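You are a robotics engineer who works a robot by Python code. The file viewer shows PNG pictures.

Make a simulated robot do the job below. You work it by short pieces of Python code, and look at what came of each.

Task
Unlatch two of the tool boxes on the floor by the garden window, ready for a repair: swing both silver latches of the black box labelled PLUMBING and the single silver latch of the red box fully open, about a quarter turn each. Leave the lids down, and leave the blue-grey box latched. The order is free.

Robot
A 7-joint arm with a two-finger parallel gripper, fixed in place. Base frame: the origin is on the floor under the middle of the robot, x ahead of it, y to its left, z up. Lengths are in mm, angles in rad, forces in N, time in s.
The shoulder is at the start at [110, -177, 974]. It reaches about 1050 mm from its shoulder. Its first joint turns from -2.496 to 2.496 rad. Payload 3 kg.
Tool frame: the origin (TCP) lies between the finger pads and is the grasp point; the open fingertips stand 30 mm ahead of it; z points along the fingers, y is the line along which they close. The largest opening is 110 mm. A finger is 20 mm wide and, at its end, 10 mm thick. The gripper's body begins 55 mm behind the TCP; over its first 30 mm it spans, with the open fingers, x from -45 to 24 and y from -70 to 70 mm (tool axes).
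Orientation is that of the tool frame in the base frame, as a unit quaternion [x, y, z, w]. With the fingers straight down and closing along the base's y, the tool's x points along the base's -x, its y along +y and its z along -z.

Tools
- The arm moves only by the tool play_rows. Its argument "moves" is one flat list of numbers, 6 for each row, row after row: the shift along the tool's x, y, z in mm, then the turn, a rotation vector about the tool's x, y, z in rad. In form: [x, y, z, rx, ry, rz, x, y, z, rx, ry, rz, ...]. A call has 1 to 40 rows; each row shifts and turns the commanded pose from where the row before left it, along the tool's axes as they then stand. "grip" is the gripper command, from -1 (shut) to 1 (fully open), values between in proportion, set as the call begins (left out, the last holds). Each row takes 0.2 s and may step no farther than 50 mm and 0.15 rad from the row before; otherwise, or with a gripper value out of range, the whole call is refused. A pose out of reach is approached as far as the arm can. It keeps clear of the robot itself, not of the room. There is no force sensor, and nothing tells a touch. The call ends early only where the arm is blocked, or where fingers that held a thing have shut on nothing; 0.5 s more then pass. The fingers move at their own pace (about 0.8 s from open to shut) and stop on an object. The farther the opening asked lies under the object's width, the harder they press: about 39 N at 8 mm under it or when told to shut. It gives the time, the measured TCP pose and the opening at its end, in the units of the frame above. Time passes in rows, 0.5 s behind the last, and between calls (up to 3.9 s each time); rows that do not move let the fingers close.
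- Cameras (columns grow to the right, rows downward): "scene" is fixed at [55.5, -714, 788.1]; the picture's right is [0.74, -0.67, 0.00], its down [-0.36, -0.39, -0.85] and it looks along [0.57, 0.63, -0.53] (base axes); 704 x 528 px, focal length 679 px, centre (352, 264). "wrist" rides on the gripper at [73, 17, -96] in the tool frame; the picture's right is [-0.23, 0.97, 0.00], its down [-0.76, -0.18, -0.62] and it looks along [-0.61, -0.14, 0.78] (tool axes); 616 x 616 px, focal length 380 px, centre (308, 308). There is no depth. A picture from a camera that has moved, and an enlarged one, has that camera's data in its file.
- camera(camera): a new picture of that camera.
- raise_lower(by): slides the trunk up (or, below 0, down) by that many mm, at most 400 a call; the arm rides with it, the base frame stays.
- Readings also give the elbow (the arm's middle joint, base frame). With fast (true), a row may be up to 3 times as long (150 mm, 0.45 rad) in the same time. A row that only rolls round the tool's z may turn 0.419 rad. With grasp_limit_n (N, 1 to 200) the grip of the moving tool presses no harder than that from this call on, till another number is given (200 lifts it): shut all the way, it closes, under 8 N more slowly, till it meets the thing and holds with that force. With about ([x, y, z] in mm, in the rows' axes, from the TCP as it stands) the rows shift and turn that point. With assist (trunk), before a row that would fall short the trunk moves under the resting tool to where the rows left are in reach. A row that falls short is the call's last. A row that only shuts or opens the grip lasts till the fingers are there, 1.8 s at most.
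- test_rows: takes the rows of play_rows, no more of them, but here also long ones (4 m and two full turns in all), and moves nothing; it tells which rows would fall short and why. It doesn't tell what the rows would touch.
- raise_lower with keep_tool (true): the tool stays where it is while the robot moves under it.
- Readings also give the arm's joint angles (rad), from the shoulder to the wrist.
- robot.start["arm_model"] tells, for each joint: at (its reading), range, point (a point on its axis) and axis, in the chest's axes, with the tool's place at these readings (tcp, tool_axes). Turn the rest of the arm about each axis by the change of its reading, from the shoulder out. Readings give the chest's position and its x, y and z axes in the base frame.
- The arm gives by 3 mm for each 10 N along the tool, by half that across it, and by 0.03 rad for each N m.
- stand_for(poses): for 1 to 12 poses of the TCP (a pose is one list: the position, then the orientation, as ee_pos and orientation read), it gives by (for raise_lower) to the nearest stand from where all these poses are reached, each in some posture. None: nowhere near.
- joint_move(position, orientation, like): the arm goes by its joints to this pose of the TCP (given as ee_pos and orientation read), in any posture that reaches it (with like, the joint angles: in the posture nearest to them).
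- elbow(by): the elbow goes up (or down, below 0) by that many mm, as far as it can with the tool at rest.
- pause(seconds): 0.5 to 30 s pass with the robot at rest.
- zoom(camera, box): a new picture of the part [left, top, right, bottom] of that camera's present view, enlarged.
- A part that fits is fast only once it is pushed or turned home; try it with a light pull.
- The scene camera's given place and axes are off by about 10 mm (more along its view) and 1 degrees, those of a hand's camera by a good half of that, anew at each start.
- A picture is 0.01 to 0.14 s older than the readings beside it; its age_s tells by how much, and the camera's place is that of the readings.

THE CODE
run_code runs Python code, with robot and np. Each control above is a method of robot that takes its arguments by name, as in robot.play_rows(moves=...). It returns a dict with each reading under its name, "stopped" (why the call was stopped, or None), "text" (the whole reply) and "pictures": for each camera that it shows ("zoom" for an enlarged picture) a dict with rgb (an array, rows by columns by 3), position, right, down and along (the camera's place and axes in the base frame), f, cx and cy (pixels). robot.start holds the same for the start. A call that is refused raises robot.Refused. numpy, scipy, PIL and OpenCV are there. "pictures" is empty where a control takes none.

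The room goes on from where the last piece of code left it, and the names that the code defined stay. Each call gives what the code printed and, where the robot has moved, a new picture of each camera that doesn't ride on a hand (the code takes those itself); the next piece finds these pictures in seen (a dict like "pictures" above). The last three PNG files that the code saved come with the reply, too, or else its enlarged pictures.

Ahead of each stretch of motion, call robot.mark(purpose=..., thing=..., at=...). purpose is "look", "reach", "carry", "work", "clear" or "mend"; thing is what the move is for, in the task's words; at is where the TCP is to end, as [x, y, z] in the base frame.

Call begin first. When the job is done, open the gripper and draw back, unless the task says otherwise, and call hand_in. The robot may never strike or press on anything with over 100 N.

Request:
begin()

```text
The code runs in /workdir/runs/start0.
clock: 0.0
ee_pos: [458.3, 79.2, 466.4]
orientation: [0.0, 1.0, 0.0, -0.001]
opening: 110.0
joint angles: [-0.415, 0.133, -0.63, 0.501, -1.466, -0.686, -0.056]
elbow: [242.3, 92.0, 668.3]
trunk travel left (down, up): [-281.0, 609.0]
chest position: [1.0, 0.8, 888.6]
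chest axes: [[1.0, -0.0002, -0.001], [0.0002, 1.0, 0.0003], [0.001, -0.0003, 1.0]]
at 0 s; pictures: scene
```

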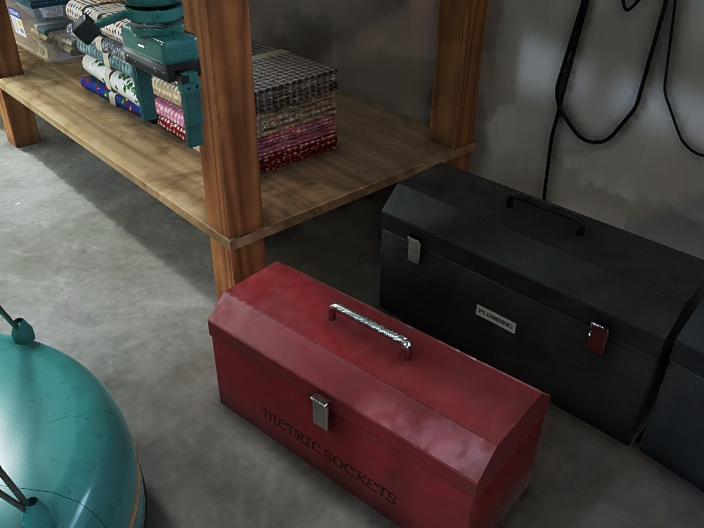

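```python
from PIL import Image
print(robot.start['arm_model'])
print({k:v for k,v in robot.start.items() if k not in('pictures','arm_model','text')})
s=robot.start['pictures']['scene']
print({k:v for k,v in s.items() if k!='rgb'})
w=robot.camera(camera='wrist')['pictures']['wrist']
print({k:v for k,v in w.items() if k!='rgb'})
Image.fromarray(w['rgb']).save('w0.png')
z=robot.zoom(camera='scene',box=[270,375,370,450])['pictures']['zoom']
Image.fromarray(z['rgb']).save('z1.png')
print({k:v for k,v in z.items() if k!='rgb'})
z=robot.zoom(camera='scene',box=[550,300,650,375])['pictures']['zoom']
Image.fromarray(z['rgb']).save('z2.png')
```

```text
{'at': [-0.41591, 0.13317, -0.63006, 0.50143, -1.4666, -0.68661, -0.05603], 'range': [[-2.46091, 2.46091], [-0.41888, 0.64577], [-0.62832, 0.62832], [-0.29671, 0.64577], [-2.86234, 2.86234], [-0.68068, 0.68068], [-3.00197, 3.00197]], 'point': [[109.0, -176.9, 85.3], [132.8, -166.5, -127.1], [159.4, -112.9, -235.6], [242.2, 91.9, -222.3], [299.5, 88.7, -191.6], [456.7, 79.9, -226.5], [456.9, 79.8, -286.5]], 'axis': [[0.001, -0.0003, -1.0], [1.2119, -2.7443, 0.0022], [-1.6847, -0.7446, -0.7794], [1.8529, -0.5219, -3.5064], [0.88, -0.0494, 0.4724], [-0.1686, -2.9953, 0.0007], [0.0028, -0.0004, -1.0]], 'slides': [False, False, False, False, False, False, False], 'tcp': [457.3, 79.8, -421.5], 'tool_axes': [[-1.0, 0.0002, -0.0028], [0.0002, 1.0, -0.0004], [0.0028, -0.0004, -1.0]]}
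{'stopped': None, 'clock': 0.0, 'ee_pos': [458.3, 79.2, 466.4], 'orientation': [0.0, 1.0, 0.0, -0.001], 'opening': 110.0, 'joint angles': [-0.415, 0.133, -0.63, 0.501, -1.466, -0.686, -0.056], 'elbow': [242.3, 92.0, 668.3], 'trunk travel left (down, up)': [-281.0, 609.0], 'chest position': [1.0, 0.8, 888.6], 'chest axes': [[1.0, -0.0002, -0.001], [0.0002, 1.0, 0.0003], [0.001, -0.0003, 1.0]]}
{'position': array([  55.5, -714. ,  788.1]), 'right': array([ 0.7382, -0.6746,  0.    ]), 'down': array([-0.3558, -0.3893, -0.8496]), 'along': array([ 0.5732,  0.6272, -0.5274]), 'f': 678.8, 'cx': 352.0, 'cy': 264.0, 'age_s': 0.072}
{'position': array([384.4,  96.1, 562.2]), 'right': array([2.266e-01, 9.740e-01, 4.000e-04]), 'down': array([ 0.761 , -0.1773,  0.6241]), 'along': array([ 0.6079, -0.1412, -0.7814]), 'f': 380.1, 'cx': 308.0, 'cy': 308.0, 'age_s': 0.026}
{'position': array([  55.5, -714. ,  788.1]), 'right': array([ 0.7382, -0.6746,  0.    ]), 'down': array([-0.3558, -0.3893, -0.8496]), 'along': array([ 0.5732,  0.6272, -0.5274]), 'f': 4778.7, 'cx': 577.3, 'cy': -781.4, 'age_s': 0.072}
at 0 s; pictures: w0.png, z1.png, z2.png
```

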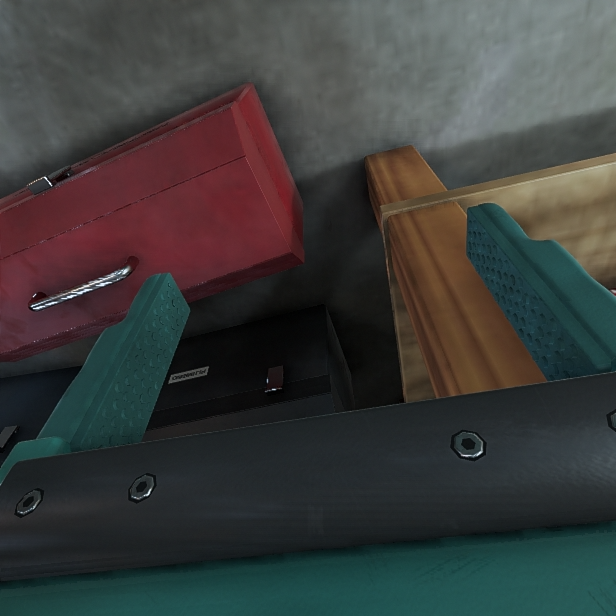

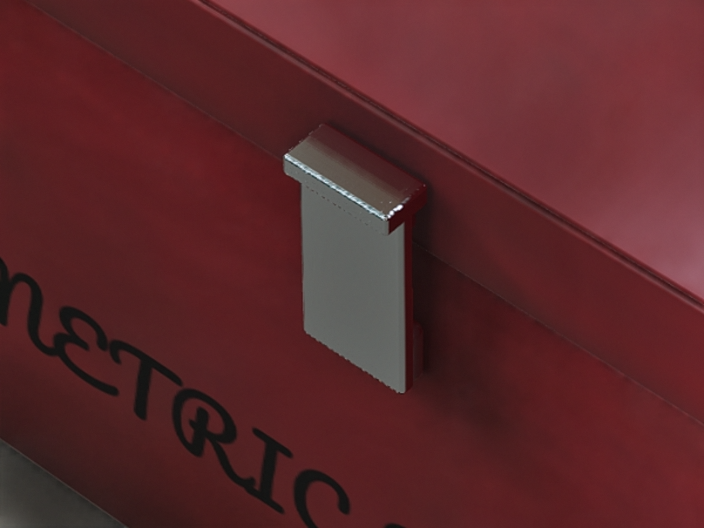

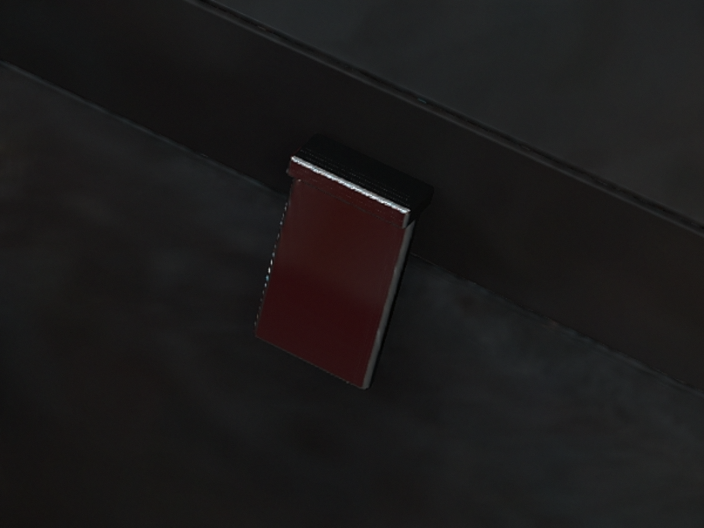

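```python
def zm(cam,box,name,gam=1.0):
    z=robot.zoom(camera=cam,box=box)['pictures']['zoom']
    im=(255*(z['rgb']/255.)**gam).astype(np.uint8)
    Image.fromarray(im).save(name)
    return z
za=zm('wrist',[10,145,100,215],'z1.png',0.7)
zb=zm('wrist',[240,345,310,415],'z2.png',0.6)
zc=zm('scene',[375,220,455,280],'z3.png',0.6)
```

```text
at 0 s; pictures: z1.png, z2.png, z3.png
```

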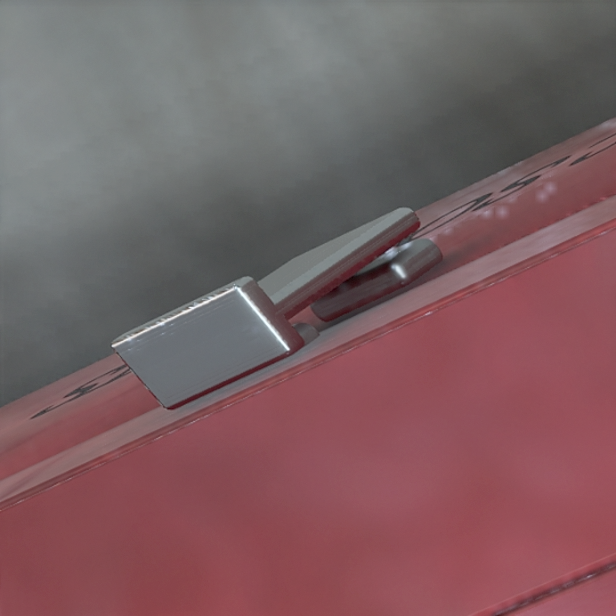

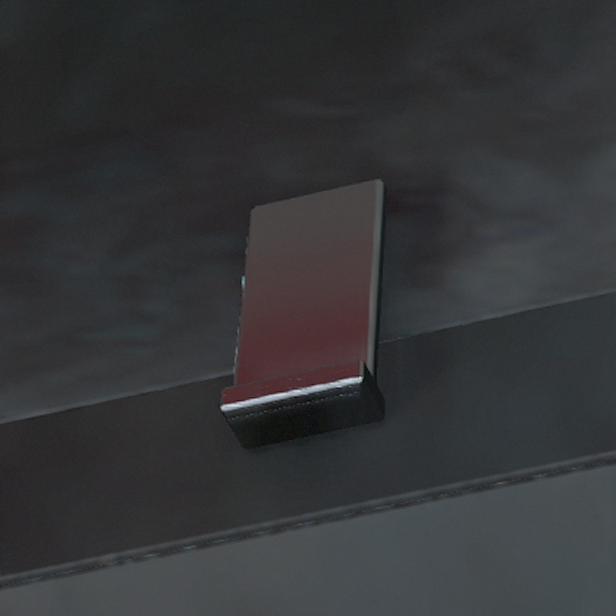

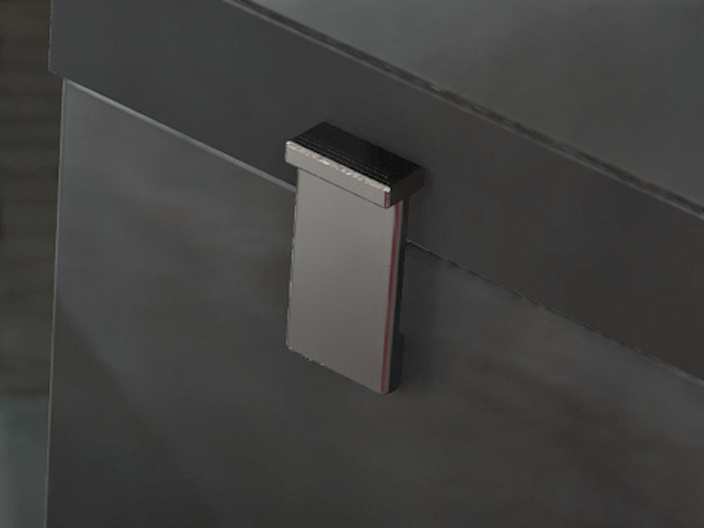

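```python
np.set_printoptions(precision=1,suppress=True)
def ray(p,u,v):
    d=np.array(p['along'])+np.array(p['right'])*(u-p['cx'])/p['f']+np.array(p['down'])*(v-p['cy'])/p['f']
    return np.array(p['position'],float),d/np.linalg.norm(d)
def tri(*obs):
    A=np.zeros((3,3));b=np.zeros(3);rs=[]
    for p,u,v in obs:
        o,d=ray(p,u,v);M=np.eye(3)-np.outer(d,d);A+=M;b+=M@o;rs.append((o,d))
    X=np.linalg.solve(A,b)
    return X,[round(float(np.linalg.norm(np.cross(X-o,d))),1) for o,d in rs]
def onz(p,u,v,z):
    o,d=ray(p,u,v);return o+d*(z-o[2])/d[2]
def proj(p,X):
    d=np.array(X)-p['position'];a=d@p['along']
    return np.array([p['cx']+p['f']*(d@p['right'])/a,p['cy']+p['f']*(d@p['down'])/a])
zr=robot.zoom(camera='scene',box=[270,375,370,450])['pictures']['zoom']
zk2=robot.zoom(camera='scene',box=[550,300,650,375])['pictures']['zoom']
print('red')
for a,b in [((285,155),(240,283)),((388,219),(112,345)),((427,186),(168,408)),((324,124),(290,352)),((304,331),(408,208))]:
    print(tri((zr,*a),(za,*b)))
print('black L')
for a,b in [((286,142),(361,380)),((388,188),(221,408)),((424,167),(243,447)),((323,122),(384,418)),((287,347),(379,180)),((386,393),(252,208))]:
    print(tri((zc,*a),(zb,*b)))
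print('red box corners')
for a,b in [((277,261),(304,262)),((226,291),(245,157)),((208,319),(234,103)),((333,305),(132,265)),((408,344),(33,303))]:
    print(tri((s,*a),(w,*b)))
print('floor pts')
for a in [(220,401),(380,305),(630,445),(641,452),(527,485),(404,527)]:
    print(a,onz(s,*a,0))
for a in [(252,84),(303,205),(325,305),(366,157),(412,146)]:
    print(a,onz(w,*a,0))
Image.fromarray((255*(s['rgb']/255.)**0.6).astype(np.uint8)).resize((1408,1056),Image.LANCZOS).save('s0.png')
Image.fromarray((255*(w['rgb']/255.)**0.6).astype(np.uint8)).resize((1232,1232),Image.LANCZOS).save('w0.png')
```

```text
red
(array([ 457.2, -193.9,  178.7]), [0.7, 0.7])
(array([ 460.9, -219. ,  178.2]), [0.5, 0.5])
(array([ 471.5, -217.3,  178.2]), [0.7, 0.7])
(array([ 467.7, -192.8,  179.2]), [0.5, 0.5])
(array([ 460.7, -194. ,  132.4]), [0.0, 0.0])
black L
(array([795.3, -38.1, 216.8]), [7.2, 7.2])
(array([797.8, -62.6, 216.1]), [7.2, 7.2])
(array([808.4, -62. , 216.1]), [7.4, 7.4])
(array([806.4, -37.3, 216.4]), [7.6, 7.6])
(array([798.1, -38.5, 170.3]), [6.8, 6.8])
(array([801. , -62.3, 169.3]), [6.9, 6.9])
red box corners
(array([587.4,  44.7, 223.3]), [0.0, 0.0])
(array([473.4,  20.1, 228.9]), [2.3, 2.3])
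(array([437. ,  18.3, 197.2]), [2.7, 2.7])
(array([ 550.6, -125.3,  238.4]), [7.2, 7.2])
(array([ 568.3, -254.6,  237.6]), [5.0, 5.0])
floor pts
(220, 401) [459.   52.6   0. ]
(380, 305) [848.3  70.2   0. ]
(630, 445) [ 871.5 -455.7    0. ]
(641, 452) [ 870.7 -474.1    0. ]
(527, 485) [ 690.4 -393.9    0. ]
(404, 527) [ 508.1 -323.3   -0. ]
(252, 84) [446.1   7.9   0. ]
(303, 205) [620.2  33.4   0. ]
(325, 305) [822.   27.3   0. ]
(366, 157) [570.2 138.6   0. ]
(412, 146) [569.9 203.9   0. ]
at 0 s; pictures: s0.png, w0.png
```

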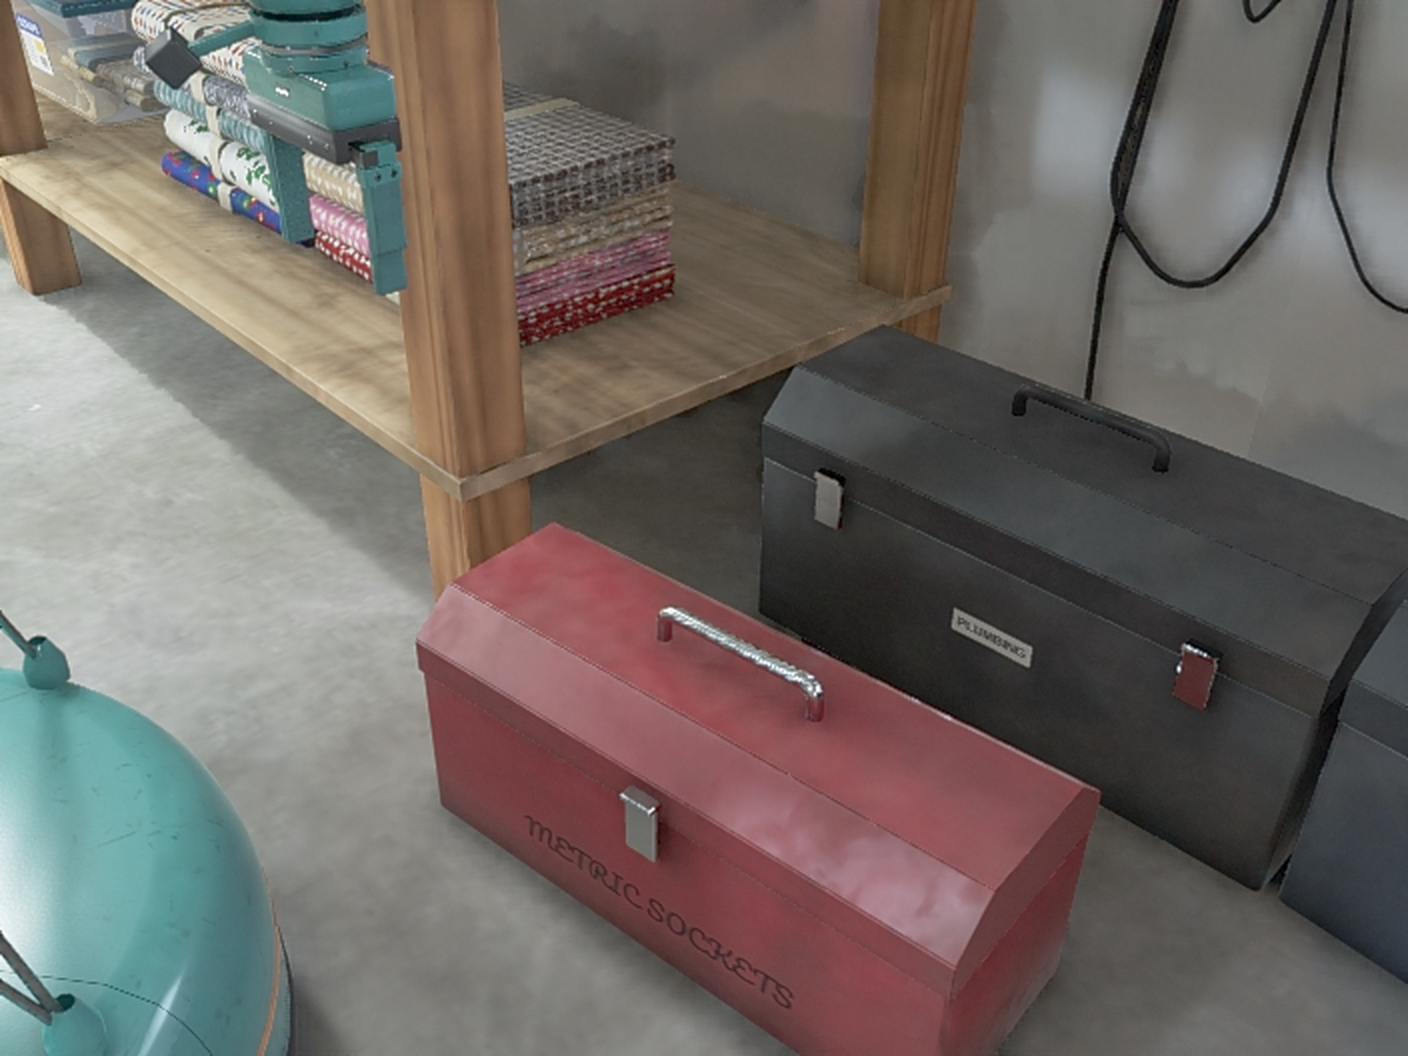

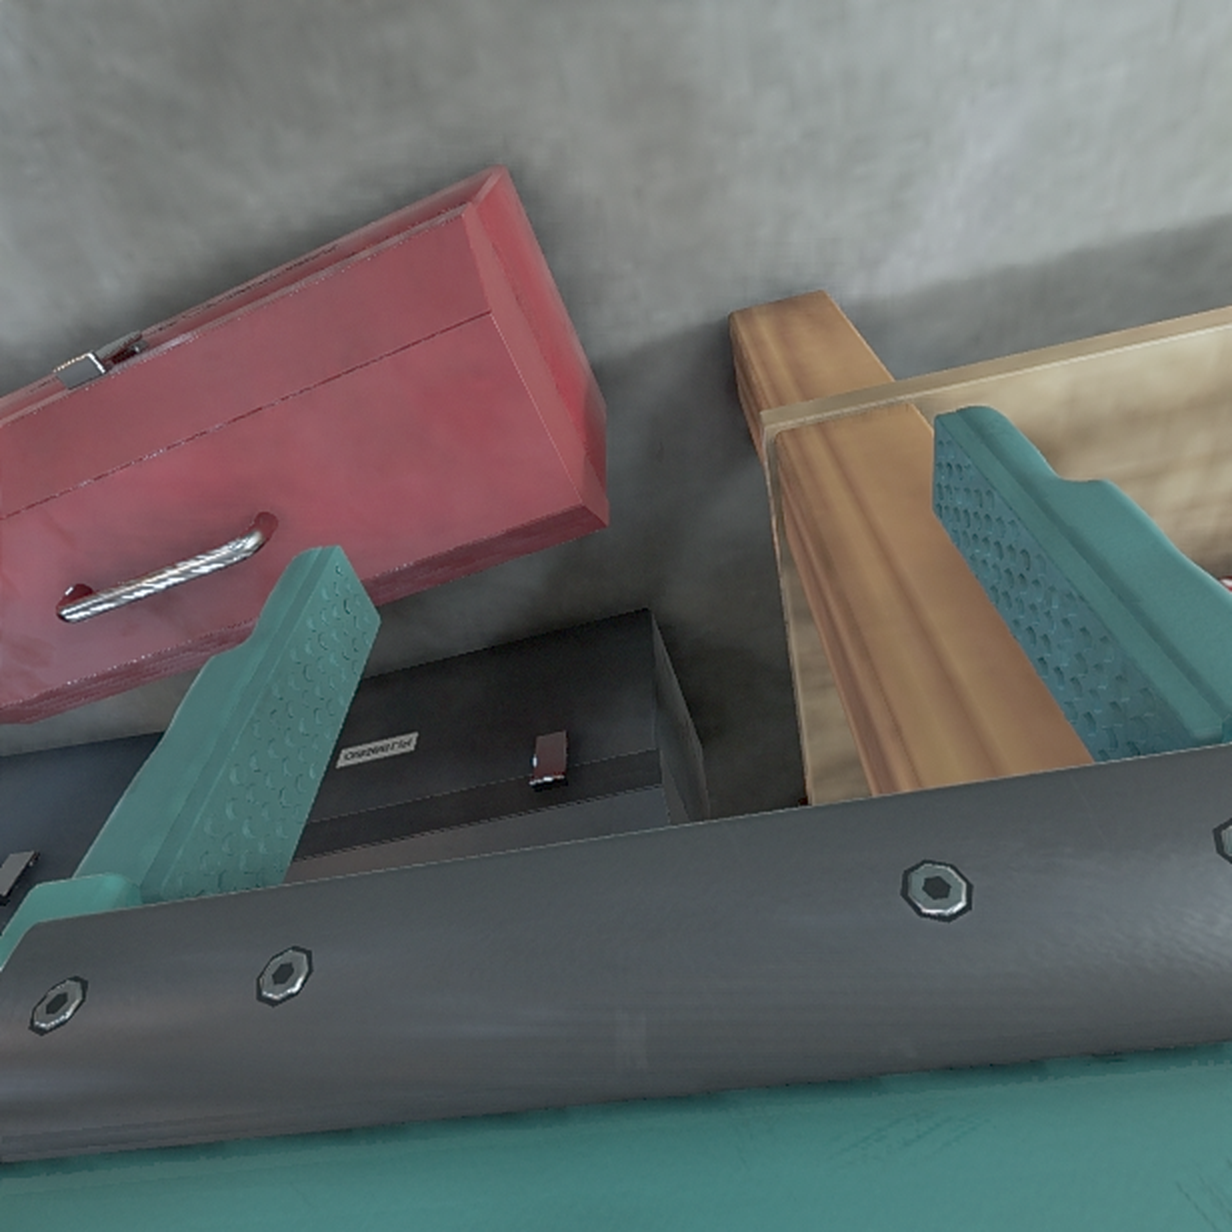

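```python
from scipy.spatial.transform import Rotation as Rot
def Rtool(yaw,tilt):
    # tilt: fingers lean toward +x (toward the box); yaw about z
    R0=np.array([[-1,0,0],[0,1,0],[0,0,-1.]])
    return Rot.from_euler('z',yaw,degrees=True).as_matrix()@Rot.from_euler('y',-tilt,degrees=True).as_matrix()@R0
def pose(p,R): return [float(x) for x in p]+[float(x) for x in Rot.from_matrix(R).as_quat()]
print(Rtool(0,15).round(2).tolist())
print('blackR',onz(zk2,291,158,216),onz(zk2,409,211,216))
for z in (0,100,200,300): print('base edge',z,onz(s,146,500,z),onz(s,110,400,z))
P={'red':([445,-208,195],8),'redend':([405,-213,150],8),'bl':([785,-50,235],3),'blend':([745,-52,190],3),'br':([815,-415,235],3),'brend':([772,-417,190],3)}
for t in (0,15,30):
    for k,(p,y) in P.items():
        r=robot.stand_for(poses=[pose(p,Rtool(y,t))]);print(t,k,r['text'])
    print(t,'all',robot.stand_for(poses=[pose(p,Rtool(y,t)) for p,y in P.values()])['text'])
def rows_between(p0,R0,ps,Rs):
    out=[]
    for p,R in zip(ps,Rs):
        out+=list(R0.T@(np.array(p)-p0))+list(Rot.from_matrix(R0.T@R).as_rotvec());p0=np.array(p,float);R0=R
    return [float(x) for x in out]
p0=np.array(robot.start['ee_pos']);R0=Rot.from_quat(robot.start['orientation']).as_matrix()
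r=robot.test_rows(moves=rows_between(p0,R0,[[445,-208,300],[445,-208,195]],[Rtool(8,10)]*2));print(r)
```

```text
[[-0.97, 0.0, 0.26], [0.0, 1.0, 0.0], [-0.26, 0.0, -0.97]]
blackR [ 820.3 -375.   216. ] [ 821.9 -399.9  216. ]
base edge 0 [271.5 -46.8  -0. ] [325.2 178.1   0. ]
base edge 100 [ 244.1 -131.4  100. ] [291.   64.9 100. ]
base edge 200 [ 216.7 -216.1  200. ] [256.8 -48.3 200. ]
base edge 300 [ 189.3 -300.8  300. ] [ 222.5 -161.5  300. ]
0 red by: 0.0
0 redend by: -100.0
0 bl by: None
0 blend by: -200.0
0 br by: None
0 brend by: None
0 all by: None
15 red by: 0.0
15 redend by: 0.0
15 bl by: -200.0
15 blend by: -200.0
15 br by: None
15 brend by: -200.0
15 all by: None
30 red by: 0.0
30 redend by: 0.0
30 bl by: -200.0
30 blend by: -200.0
30 br by: -200.0
30 brend by: -200.0
30 all by: None
{'stopped': None, 'text': 'every row is in reach', 'every row is in reach': '', 'pictures': {}}
at 0 s; pictures: scene
```

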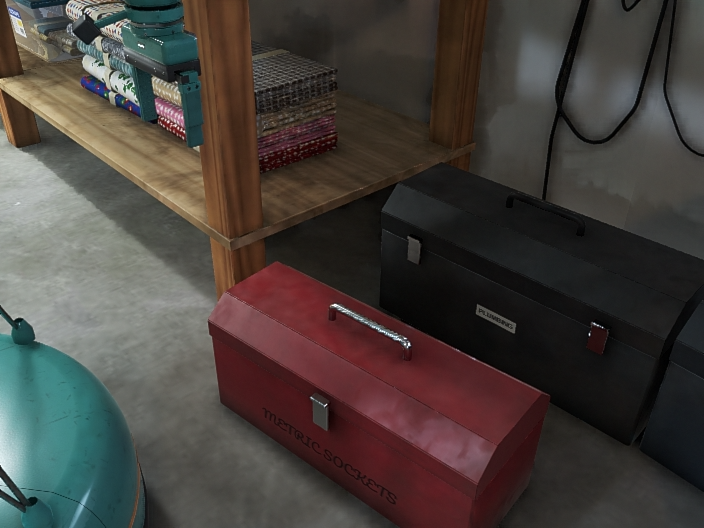

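```python
from scipy.optimize import least_squares
am=robot.start['arm_model']
AT=np.array(am['at']);PT=np.array(am['point']);AX=np.array(am['axis']);RG=np.array(am['range'])
def fk(q,chest=np.array([1.0,0.8,888.6])):
    R=np.eye(3);t=np.zeros(3);pts=[]
    for i in range(7):
        pts.append(R@PT[i]+t+chest)
        Ri=Rot.from_rotvec(AX[i]*(q[i]-AT[i])).as_matrix()
        t=R@(PT[i]-Ri@PT[i])+t;R=R@Ri
    return R@np.array(am['tcp'])+t+chest,R@np.array(am['tool_axes']).T,np.array(pts)
def ik(p,R,q0,dz=0,wq=0.5):
    ch=np.array([1.0,0.8,888.6+dz]);g=np.linalg.norm(AX,axis=1)
    def f(q):
        a,B,_=fk(q,ch)
        return np.r_[a-p,300*Rot.from_matrix(B.T@R).as_rotvec(),wq*(q-q0)*g]
    r=least_squares(f,np.clip(q0,RG[:,0]+1e-3,RG[:,1]-1e-3),bounds=(RG[:,0],RG[:,1]))
    return r.x,np.linalg.norm(r.fun[:6]),fk(r.x,ch)[2]
for dz in (-200,-250,-280):
  for t in (10,15,20,25):
    print(dz,t,end=': ')
    for k,(p,y) in P.items():
        q,e,pts=ik(np.array(p),Rtool(y,t),AT,dz)
        print(k,round(e,1),'el%.0f'%np.degrees(q[3]*4),end=' | ')
    print()
for k,(p,y) in P.items():
    q,e,pts=ik(np.array(p),Rtool(y,20),AT,-250);print(k,np.round(q,2).tolist(),pts[3],pts[5])
for k,(p,y) in P.items():
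  for t in (10,15,20,25):
    print(k,t,robot.test_rows(moves=rows_between(p0,R0,[p],[Rtool(y,t)]))['text'])
```

```text
-200 10: red 17.1 el148 | redend 30.1 el148 | bl 90.6 el57 | blend 67.9 el57 | br 141.4 el57 | brend 117.7 el57 | 
-200 15: red 33.6 el148 | redend 45.1 el148 | bl 78.4 el57 | blend 55.9 el57 | br 130.3 el57 | brend 107.0 el57 | 
-200 20: red 49.4 el148 | redend 58.8 el148 | bl 66.6 el57 | blend 44.6 el57 | br 119.8 el57 | brend 97.0 el57 | 
-200 25: red 64.2 el148 | redend 70.5 el148 | bl 55.6 el57 | blend 34.1 el57 | br 110.0 el57 | brend 87.8 el57 | 
-250 10: red 25.8 el148 | redend 46.5 el148 | bl 82.3 el57 | blend 56.0 el57 | br 133.3 el57 | brend 106.4 el57 | 
-250 15: red 43.4 el148 | redend 63.3 el148 | bl 69.5 el57 | blend 43.5 el57 | br 121.7 el57 | brend 95.1 el57 | 
-250 20: red 60.7 el148 | redend 79.4 el148 | bl 57.2 el57 | blend 31.4 el57 | br 110.6 el57 | brend 84.5 el57 | 
-250 25: red 77.6 el148 | redend 94.6 el148 | bl 45.4 el57 | blend 20.0 el57 | br 100.2 el57 | brend 74.5 el57 | 
-280 10: red 27.2 el148 | redend 52.3 el148 | bl 79.0 el57 | blend 50.7 el57 | br 130.0 el57 | brend 101.3 el57 | 
-280 15: red 45.3 el148 | redend 69.8 el148 | bl 66.0 el57 | blend 37.9 el57 | br 118.1 el57 | brend 89.7 el57 | 
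-280 20: red 63.2 el148 | redend 86.9 el148 | bl 53.3 el57 | blend 25.4 el57 | br 106.8 el57 | brend 78.7 el57 | 
-280 25: red 80.8 el148 | redend 103.5 el148 | bl 41.1 el57 | blend 13.5 el57 | br 96.0 el57 | brend 68.3 el57 | 
red [0.18, 0.1, -0.63, 0.65, -1.44, -0.65, -1.31] [360.6 -26.9 394.9] [ 448.5 -222.2  377.2]
redend [0.26, 0.03, -0.63, 0.65, -1.27, -0.63, -1.36] [344.2 -39.8 357.3] [ 426.3 -234.2  316.7]
bl [0.01, 0.3, -0.14, 0.25, -0.21, -0.49, 0.09] [444.8 -97.  459.2] [654.1 -67.8 420.3]
blend [0.0, 0.27, -0.14, 0.25, -0.23, -0.47, 0.1] [438.4 -93.2 433.5] [643.6 -63.8 376.9]
br [0.6, 0.3, -0.13, 0.25, -0.01, -0.48, -0.47] [ 432.2 -296.2  458. ] [ 630.2 -371.3  422. ]
brend [0.63, 0.27, -0.13, 0.25, -0.01, -0.47, -0.51] [ 424.3 -302.9  434.3] [ 617.2 -382.1  382.5]
red 10 every row is in reach
red 15 every row is in reach
red 20 every row is in reach
red 25 every row is in reach
redend 10 every row is in reach
redend 15 every row is in reach
redend 20 every row is in reach
redend 25 every row is in reach
bl 10 would fall short: row 1 (row 1: the arm can't take that pose from this posture; short by 63.0 mm and 0.017 rad; the last pose is in reach with the trunk moved by -150.0 mm; with assist the robot looks for a place from which the rows are in reach)
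bl 15 would fall short: row 1 (row 1: the arm can't take that pose from this posture; short by 48.0 mm and 0.035 rad; the last pose is in reach with the trunk moved by -100.0 mm; with assist the robot looks for a place from which the rows are in reach)
bl 20 would fall short: row 1 (row 1: the arm can't take that pose from this posture; short by 31.0 mm and 0.017 rad; the last pose is in reach with the trunk moved by -100.0 mm; with assist the robot looks for a place from which the rows are in reach)
bl 25 would fall short: row 1 (row 1: the arm can't take that pose from this posture; short by 17.0 mm and 0.017 rad; the last pose is in reach with the trunk moved by -50.0 mm; with assist the robot looks for a place from which the rows are in reach)
blend 10 would fall short: row 1 (row 1: the arm can't take that pose from this posture; short by 52.0 mm and 0.017 rad; the last pose is in reach with the trunk moved by -100.0 mm; with assist the robot looks for a place from which the rows are in reach)
blend 15 would fall short: row 1 (row 1: the arm can't take that pose from this posture; short by 37.0 mm and 0.017 rad; the last pose is in reach with the trunk moved by -100.0 mm; with assist the robot looks for a place from which the rows are in reach)
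blend 20 would fall short: row 1 (row 1: the arm can't take that pose from this posture; short by 23.0 mm and 0.017 rad; the last pose is in reach with the trunk moved by -100.0 mm; with assist the robot looks for a place from which the rows are in reach)
blend 25 would fall short: row 1 (row 1: the arm can't take that pose from this posture; short by 11.0 mm and 0.017 rad; the last pose is in reach with the trunk moved by -50.0 mm; with assist the robot looks for a place from which the rows are in reach)
br 10 would fall short: row 1 (row 1: the arm can't take that pose from this posture; short by 130.0 mm and 0.052 rad; no clear posture reaches the last pose from here; with assist the robot looks for a place from which the rows are in reach)
br 15 would fall short: row 1 (row 1: the arm can't take that pose from this posture; short by 115.0 mm and 0.052 rad; the last pose is in reach with the trunk moved by -250.0 mm; with assist the robot looks for a place from which the rows are in reach)
br 20 would fall short: row 1 (row 1: the arm can't take that pose from this posture; short by 100.0 mm and 0.052 rad; the last pose is in reach with the trunk moved by -200.0 mm; with assist the robot looks for a place from which the rows are in reach)
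br 25 would fall short: row 1 (row 1: the arm can't take that pose from this posture; short by 85.0 mm and 0.07 rad; the last pose is in reach with the trunk moved by -150.0 mm; with assist the robot looks for a place from which the rows are in reach)
brend 10 would fall short: row 1 (row 1: the arm can't take that pose from this posture; short by 117.0 mm and 0.035 rad; the last pose is in reach with the trunk moved by -250.0 mm; with assist the robot looks for a place from which the rows are in reach)
brend 15 would fall short: row 1 (row 1: the arm can't take that pose from this posture; short by 101.0 mm and 0.035 rad; the last pose is in reach with the trunk moved by -200.0 mm; with assist the robot looks for a place from which the rows are in reach)
brend 20 would fall short: row 1 (row 1: the arm can't take that pose from this posture; short by 88.0 mm and 0.052 rad; the last pose is in reach with the trunk moved by -150.0 mm; with assist the robot looks for a place from which the rows are in reach)
brend 25 would fall short: row 1 (row 1: the arm can't take that pose from this posture; short by 76.0 mm and 0.052 rad; the last pose is in reach with the trunk moved by -150.0 mm; with assist the robot looks for a place from which the rows are in reach)
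at 0 s; pictures: scene
```

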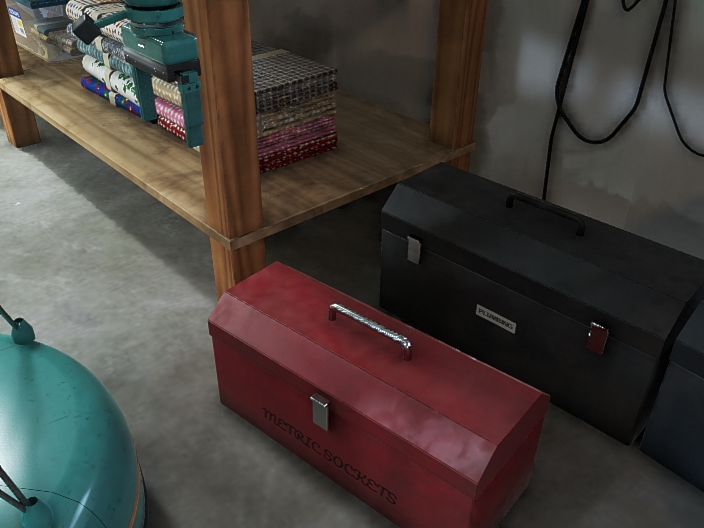

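```python
from scipy.spatial.transform import Slerp
from scipy.interpolate import CubicSpline
cmd={'p':p0.copy(),'R':R0.copy()}
def g_of(mm): return float(mm/55.-1)
def path(way,R1,step=40,ease=True,pstart=None,Rstart=None):
    ps=np.array([cmd['p'] if pstart is None else pstart]+[np.array(x,float) for x in way]);Rs=cmd['R'] if Rstart is None else Rstart
    d=np.r_[0,np.cumsum(np.linalg.norm(np.diff(ps,axis=0),axis=1))]
    cs=CubicSpline(d/d[-1],ps,bc_type='natural')
    ang=np.linalg.norm(Rot.from_matrix(Rs.T@R1).as_rotvec())
    k=1.35 if ease else 1
    n=int(max(np.ceil(k*d[-1]/step),np.ceil(k*ang/0.12),1))
    u=np.arange(1,n+1)/n
    if ease: u=0.35*u+0.65*(3*u**2-2*u**3)
    sl=Slerp([0,1],Rot.from_matrix([Rs,R1]))
    return list(cs(u)),list(sl(np.clip(u,0,1)).as_matrix())
def play(ps,Rs,**kw):
    mv=rows_between(cmd['p'],cmd['R'],ps,Rs)
    t=robot.test_rows(moves=mv)['text']
    if 'every row is in reach' not in t and 'assist' not in kw:
        print('NOT PLAYED',t);return None
    r=robot.play_rows(moves=mv,**kw)
    cmd['p']=np.array(ps[-1],float);cmd['R']=Rs[-1]
    Rm=Rot.from_quat(r['orientation']).as_matrix()
    print(r['text']);print('err',np.array(r['ee_pos'])-cmd['p'],np.degrees(Rot.from_matrix(Rm@cmd['R'].T).as_rotvec()))
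    return r
robot.mark(purpose='reach',thing='silver latch of the red box',at=[447,-208,197])
r1=play(*path([[435,-150,295]],Rtool(8,15),step=45),grip=g_of(56))
w1=robot.camera(camera='wrist')['pictures']['wrist']
Image.fromarray((255*(w1['rgb']/255.)**0.7).astype(np.uint8)).resize((1232,1232),Image.LANCZOS).save('w1.png')
c=proj(w1,[462,-206,157]);print(c)
z1=zm('wrist',[int(c[0]-52),int(c[1]-52),int(c[0]+52),int(c[1]+52)],'z1.png',0.7)
```

```text
clock: 2.5
ee_pos: [436.4, -149.3, 294.6]
orientation: [-0.068, 0.989, 0.009, 0.132]
opening: 55.7
joint angles: [-0.019, -0.091, -0.482, 0.592, -0.757, -0.525, -0.74]
elbow: [192.8, -38.5, 526.5]
joints allow a turn about the tool's z of: [3.84, -3.665]
trunk travel left (down, up): [-281.0, 609.0]
chest position: [0.2, -1.7, 889.8]
chest axes: [[1.0, 0.0, -0.0006], [0.0, 1.0, 0.001], [0.0006, -0.001, 1.0]]
err [ 1.4  0.7 -0.4] [ 0.  -0.2 -0.1]
[205.1 157.4]
at 2 s; pictures: scene, w1.png, z1.png
```

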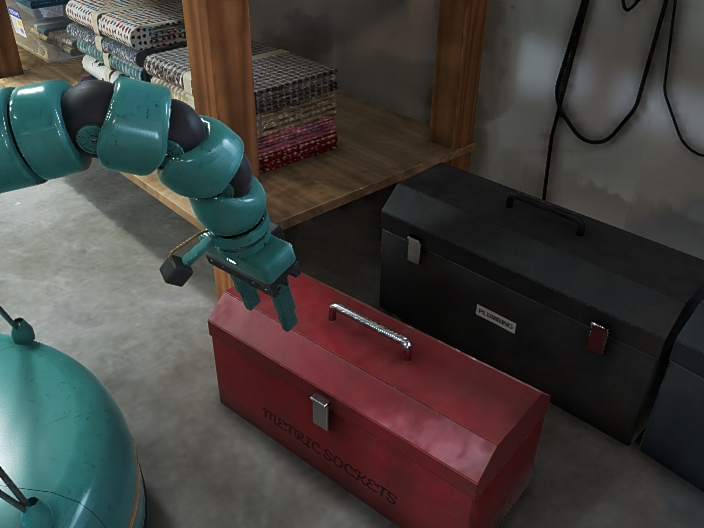

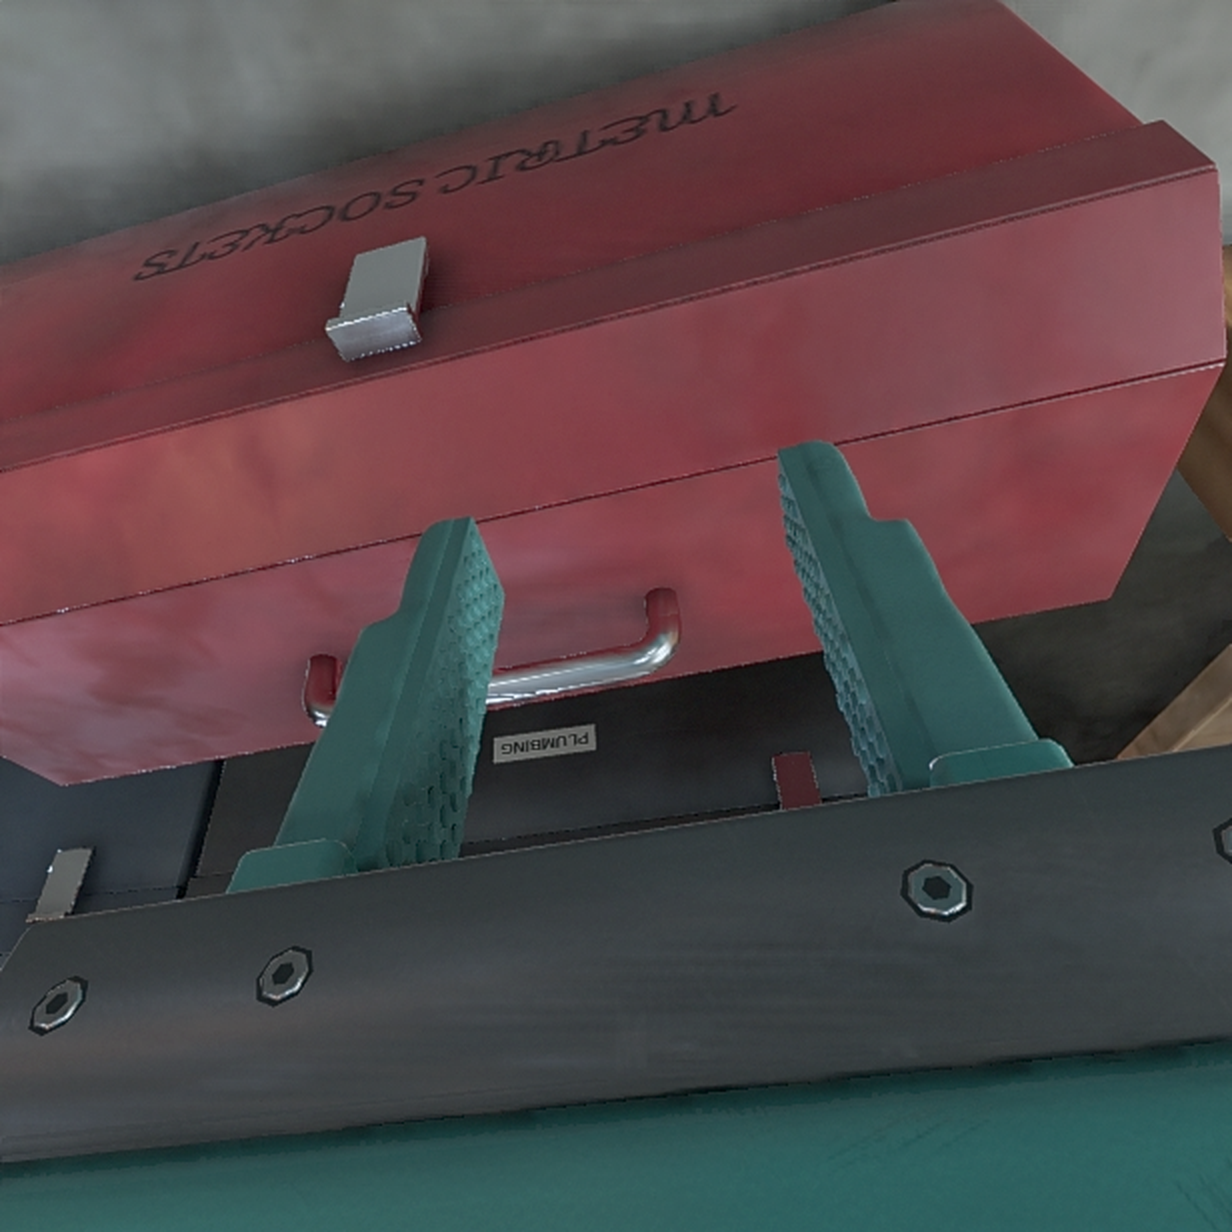

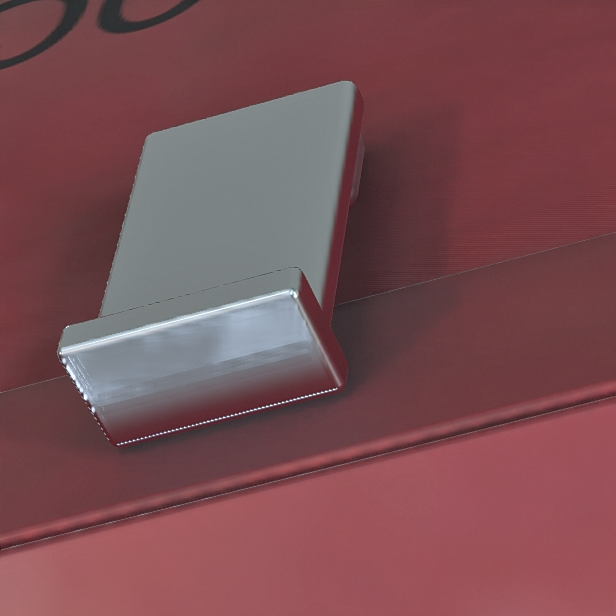

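```python
s1=seen['scene']
f1a=zm('wrist',[180,230,283,333],'z1.png',0.7)
f1b=zm('wrist',[360,200,463,303],'z2.png',0.7)
f1s=zm('scene',[210,260,330,350],'z3.png',0.7)
def T_of(r): return np.array(r['ee_pos']),Rot.from_quat(r['orientation']).as_matrix()
p,R=T_of(r1)
for sy in (-1,1):
    for sx in (1,-1):
        X=p+R@np.array([10*sx,sy*55.7/2,30]);print(sy,sx,proj(f1a if sy<0 else f1b,X),proj(f1s,X),proj(f1s,X+R[:,1]*sy*10))
```

```text
-1 1 [317.6 126.7] [453.2 505.5] [487.7 524.9]
-1 -1 [418.9 375.5] [515.9 441.8] [550.4 460.6]
1 1 [124.2 120.5] [268.9 402.1] [237.2 384.3]
1 -1 [158.3 397.9] [331.5 341.8] [299.7 324.6]
at 2 s; pictures: z1.png, z2.png, z3.png
```

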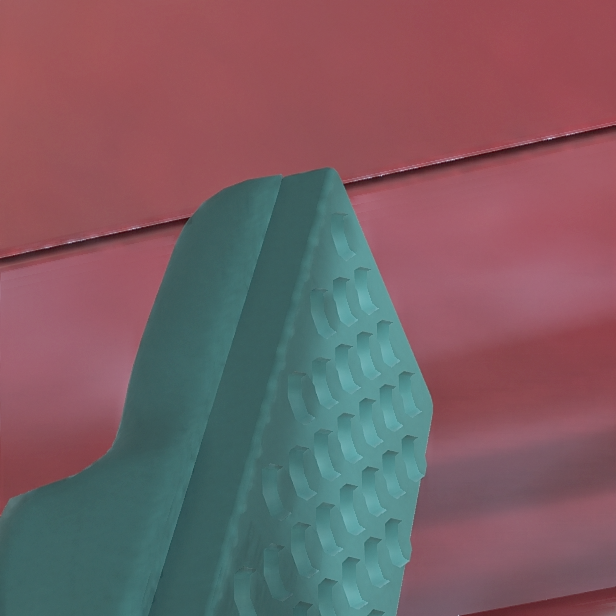

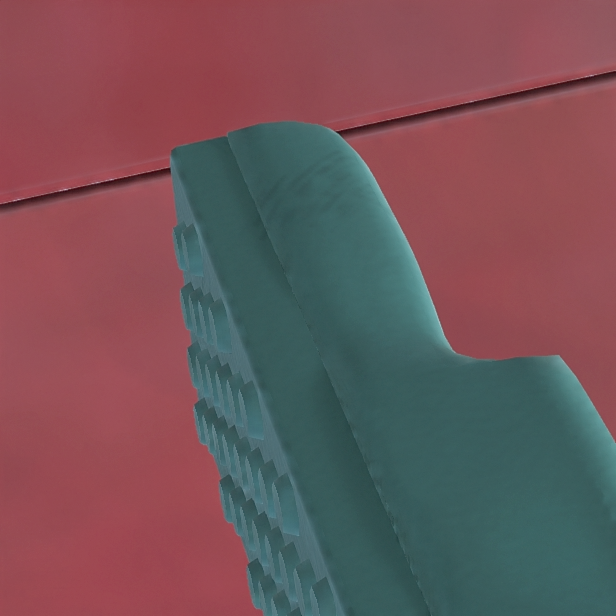

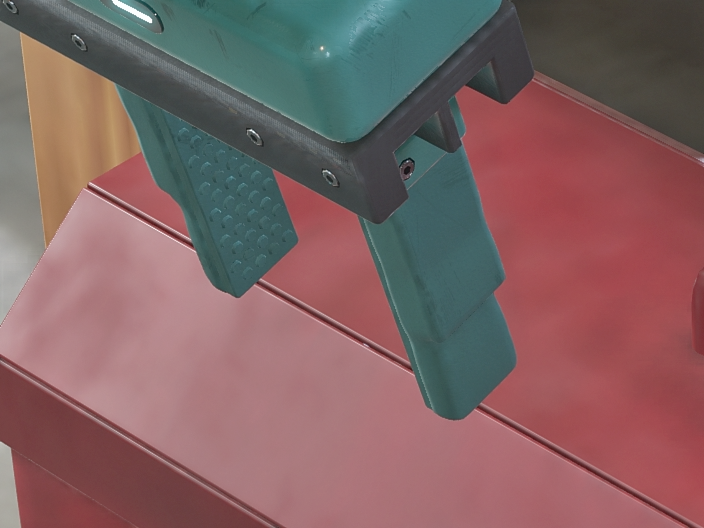

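```python
views={'w0':(p0.copy(),R0.copy()),'w1':T_of(r1)}
OBS=[] # (name, view, pic, u, v, sigma px in native)
def add(name,view,pic,u,v,sig=0.5): OBS.append((name,view,{k:pic[k] for k in('position','right','down','along','f','cx','cy')},u,v,sig))
KN={}
def finger(view,op,sy,sx):
    n=f'f_{view}_{sy}_{sx}';KN[n]=(view,np.array([10*sx,sy*(op/2+0.8),30]));return n
for (sy,sx,u,v) in [(-1,1,340,545),(-1,-1,381,621),(1,1,934,416),(1,-1,933,508)]: add(finger('w0',110,sy,sx),'w0',w,u/2,v/2,1.2)
add(finger('w1',55.7,-1,1),'w1',f1a,335,165,.7);add(finger('w1',55.7,-1,-1),'w1',f1a,434,410,.7);add(finger('w1',55.7,1,1),'w1',f1b,169,147,.7)
add(finger('w1',55.7,1,1),'s',f1s,238,299,.6);add(finger('w1',55.7,1,-1),'s',f1s,300,241,.6)
for n,a,b,c in [('rFL',(285,155),(240,283),(296,293)),('rFR',(388,219),(112,345),(59,355)),('rBR',(427,186),(168,408),(117,446)),('rBL',(324,124),(290,352),(341,388)),('rbL',(304,331),(408,208),(349,80)),('rbR',(404,393),None,(147,135))]:
    add(n,'s',zr,*a)
    if b:add(n,'w0',za,*b)
    add(n,'w1',z1,*c)
for n,a,b in [('kFL',(286,142),(361,380)),('kFR',(388,188),(221,408)),('kBR',(424,167),(243,447)),('kBL',(323,122),(384,418)),('kbL',(287,347),(379,180)),('kbR',(386,393),(252,208))]:
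    add(n,'s',zc,*a);add(n,'w0',zb,*b)
add('kbL','w1',w1,810/2,752/2,1);add('kbR','w1',w1,773/2,756/2,1)
for n,a,b,c in [('rt1',(554,522),(585,503),(1111,597)),('rt2',(451,583),(491,313),(1224,364)),('rt3',(416,639),(465,209),(1216,167)),('rt4',(419,669),None,(1162,120)),('rt5',(1088,789),None,(66,785)),
  ('rfl',(441,803),(502,166),None),('kfl',(760,610),(651,609),None),('lab1',(953,608),(418,751),(596,749)),('lab2',(1031,668),(338,749),(494,736)),('lab3',(951,628),(416,732),(595,724)),('klid',(762,420),(661,785),None),('shelf',(463,484),(764,425),None)]:
    add(n,'s',s,a[0]/2,a[1]/2,1.2)
    if b:add(n,'w0',w,b[0]/2,b[1]/2,1.2)
    if c:add(n,'w1',w1,c[0]/2,c[1]/2,1.2)
def corr(pic,view,x,vx=None):
    B=np.array([pic['right'],pic['down'],pic['along']]).T;o=np.array(pic['position'],float)
    if view=='s':
        B=Rot.from_rotvec(x[3:6]).as_matrix()@B;o=o+x[:3]
    else:
        p,R=views[view];o=o+R@x[6:9];B=R@Rot.from_rotvec(x[9:12]).as_matrix()@R.T@B
        if vx is not None:
            D=Rot.from_rotvec(vx[3:]).as_matrix();o=p+vx[:3]+D@(o-p);B=D@B
    q=dict(pic);q.update(position=o,right=B[:,0],down=B[:,1],along=B[:,2]);return q
def BA(show=True):
    names=sorted({o[0] for o in OBS if o[0] not in KN});vs=list(views)
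    X0=np.array([tri(*[(o[2],o[3],o[4]) for o in OBS if o[0]==n])[0] for n in names])
    nv=12+6*len(vs)
    def f(x):
        V={v:x[12+6*i:18+6*i] for i,v in enumerate(vs)};X=dict(zip(names,x[nv:].reshape(-1,3)));r=[]
        for n,v,pic,u,vv,sg in OBS:
            if n in KN:
                kv,L=KN[n];p,R=views[kv];Y=p+V[kv][:3]+Rot.from_rotvec(V[kv][3:]).as_matrix()@R@L
            else:Y=X[n]
            k=pic['f']/(678.8 if v=='s' else 380.1)
            r+=list((proj(corr(pic,v,x,V.get(v)),Y)-[u,vv])/k/sg)
        r+=list(x[:3]/10)+list(x[3:6]/.017)+list(x[6:9]/5)+list(x[9:12]/.009)
        for v in vs:r+=list(V[v][:3]/.5)+list(V[v][3:]/.002)
        r+=[X['rfl'][2]/2,X['kfl'][2]/2]
        return np.array(r)
    x0=np.r_[np.zeros(nv),X0.ravel()]
    sc=np.r_[np.tile([1,1,1,.002,.002,.002],2+len(vs)),np.ones(X0.size)]
    res=least_squares(f,x0,x_scale=sc,loss='soft_l1')
    x=res.x;X=dict(zip(names,x[nv:].reshape(-1,3)))
    print('scene',x[:3],np.degrees(x[3:6]),'wrist',x[6:9],np.degrees(x[9:12]),'rms',np.sqrt(np.mean(res.fun**2)))
    for i,o in enumerate(OBS):
        if np.linalg.norm(res.fun[2*i:2*i+2])>2.5:print('big',o[0],o[1],res.fun[2*i:2*i+2])
    if show:
        for n in names:print(n,X[n])
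    return x,X,{v:x[12+6*i:18+6*i] for i,v in enumerate(vs)}
cal,X,V=BA()
print(V)
```

```text
scene [-2.2 -2.9  0.7] [-1.5  0.2  0.1] wrist [ 2.  -1.9  2. ] [-0.3 -0.2  0.4] rms 0.4851169333966135
big f_w0_-1_1 w0 [-2.2 -1.4]
kBL [816.6 -44.8 194.6]
kBR [817.9 -70.2 195.1]
kFL [805.4 -45.7 195. ]
kFR [807.2 -70.8 195. ]
kbL [809.6 -45.9 146. ]
kbR [811.9 -70.5 145.6]
kfl [819.9  27.   -0.1]
klid [811.1  26.9 213.3]
lab1 [ 831.4 -188.4  117.2]
lab2 [ 833.7 -266.7   98. ]
lab3 [ 827.4 -190.2   99.2]
rBL [ 467.9 -205.5  158.1]
rBR [ 471.5 -230.3  158. ]
rFL [ 457.1 -206.8  157.9]
rFR [ 460.7 -232.   158. ]
rbL [ 461.1 -206.8  109.1]
rbR [ 464.6 -231.2  109. ]
rfl [443.2   8.8   0.1]
rt1 [583.7  31.2 199.4]
rt2 [476.5  15.  199.7]
rt3 [439.9  10.7 166.8]
rt4 [438.3   8.2 141.9]
rt5 [ 650.6 -427.2  198.5]
shelf [563.1 131.2 196.9]
{'w0': array([ 0.1,  0. , -0.1,  0. ,  0. , -0. ]), 'w1': array([-0.1,  0. ,  0.1, -0. , -0. ,  0. ])}
at 2 s; pictures: none, as the robot has not moved
```

```python
def frame(yaw):
    a=np.radians(yaw);return np.array([[np.cos(a),-np.sin(a),0],[np.sin(a),np.cos(a),0],[0,0,1]])
Fr=frame(8.3);Or=(X['rFL']+X['rFR'])/2
for n in X:
    if n[0]=='r':print(n,Fr.T@(X[n]-Or))
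def onplane(pic,u,v,O,F,ax,val):
    o,d=ray(pic,u,v);o=F.T@(o-O);d=F.T@d;return o+d*(val-o[ax])/d[ax]
zac=corr(za,'w0',cal,V['w0']);zrc=corr(zr,'s',cal);z1c=corr(z1,'w1',cal,V['w1'])
for uv in [(427,186),(427,203),(388,235),(404,393),(413,385),(413,215),(424,372),(424,330)]:print('scene',uv,onplane(zrc,*uv,Or,Fr,1,-12),onplane(zrc,*uv,Or,Fr,1,-10))
for uv in [(300,268),(363,100),(367,145),(357,197)]:print('w1',uv,onplane(z1c,*uv,Or,Fr,1,12),onplane(z1c,*uv,Or,Fr,1,10))
for uv in [(250,277),(305,343),(420,225),(428,239),(443,258),(398,268),(408,287),(310,325),(319,335)]:print('w0',uv,onplane(zac,*uv,Or,Fr,1,12),onplane(zac,*uv,Or,Fr,1,10))
im=za['rgb'][170:430,90:470];Image.fromarray((255*(im/255.)**0.7).astype(np.uint8)).resize((1140,780),Image.BICUBIC).save('a.png')
im=zr['rgb'][100:420,240:480];Image.fromarray((255*np.clip(im/150.,0,1)**0.6).astype(np.uint8)).resize((720,960),Image.BICUBIC).save('b.png')
im=zc['rgb'][100:420,240:480];Image.fromarray((255*np.clip(im/90.,0,1)**0.6).astype(np.uint8)).resize((720,960),Image.BICUBIC).save('c.png')
```

```text
rBL [10.9 12.4  0.2]
rBR [ 10.9 -12.6   0. ]
rFL [ 0.1 12.7 -0.1]
rFR [ -0.1 -12.7   0.1]
rbL [  4.   12.2 -48.8]
rbR [  3.9 -12.6 -48.9]
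rfl [  17.4  228.  -157.9]
rt1 [159.7 230.   41.4]
rt2 [ 51.3 229.4  41.8]
rt3 [ 14.4 230.5   8.8]
rt4 [ 12.4 228.2 -16. ]
rt5 [ 159.7 -233.3   40.5]
scene (427, 186) [ 11.8 -12.   -1. ] [ 14.1 -10.   -4. ]
scene (427, 203) [ 11.8 -12.   -5.3] [ 14.1 -10.   -8.3]
scene (388, 235) [  0.9 -12.   -5.1] [  3.1 -10.   -8.2]
scene (404, 393) [  5.  -12.  -49.8] [  7.3 -10.  -53. ]
scene (413, 385) [  7.6 -12.  -49.7] [  9.9 -10.  -53. ]
scene (413, 215) [  7.9 -12.   -5.4] [ 10.1 -10.   -8.4]
scene (424, 372) [ 10.8 -12.  -48.8] [ 13.1 -10.  -52. ]
scene (424, 330) [ 10.9 -12.  -37.6] [ 13.2 -10.  -40.8]
w1 (300, 268) [ 1.  12.  -6.2] [  4.   10.  -11.8]
w1 (363, 100) [  7.5  12.  -51. ] [ 10.7  10.  -57.9]
w1 (367, 145) [  9.7  12.  -45.1] [ 12.9  10.  -51.8]
w1 (357, 197) [  9.3  12.  -33.4] [ 12.4  10.  -39.7]
w0 (250, 277) [ 0.  12.  -4.3] [ 0.2 10.  -7. ]
w0 (305, 343) [11.3 12.  -4.3] [11.6 10.  -7. ]
w0 (420, 225) [  7.3  12.  -48.5] [  7.5  10.  -51.4]
w0 (428, 239) [  9.6  12.  -47.8] [  9.9  10.  -50.8]
w0 (443, 258) [ 13.1  12.  -47.9] [ 13.4  10.  -50.8]
w0 (398, 268) [ 10.5  12.  -36. ] [ 10.7  10.  -38.8]
w0 (408, 287) [ 13.5  12.  -34.8] [ 13.8  10.  -37.7]
w0 (310, 325) [ 9.8 12.  -8.2] [ 10.   10.  -10.9]
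w0 (319, 335) [11.6 12.  -8.4] [ 11.8  10.  -11. ]
at 2 s; pictures: a.png, b.png, c.png
```

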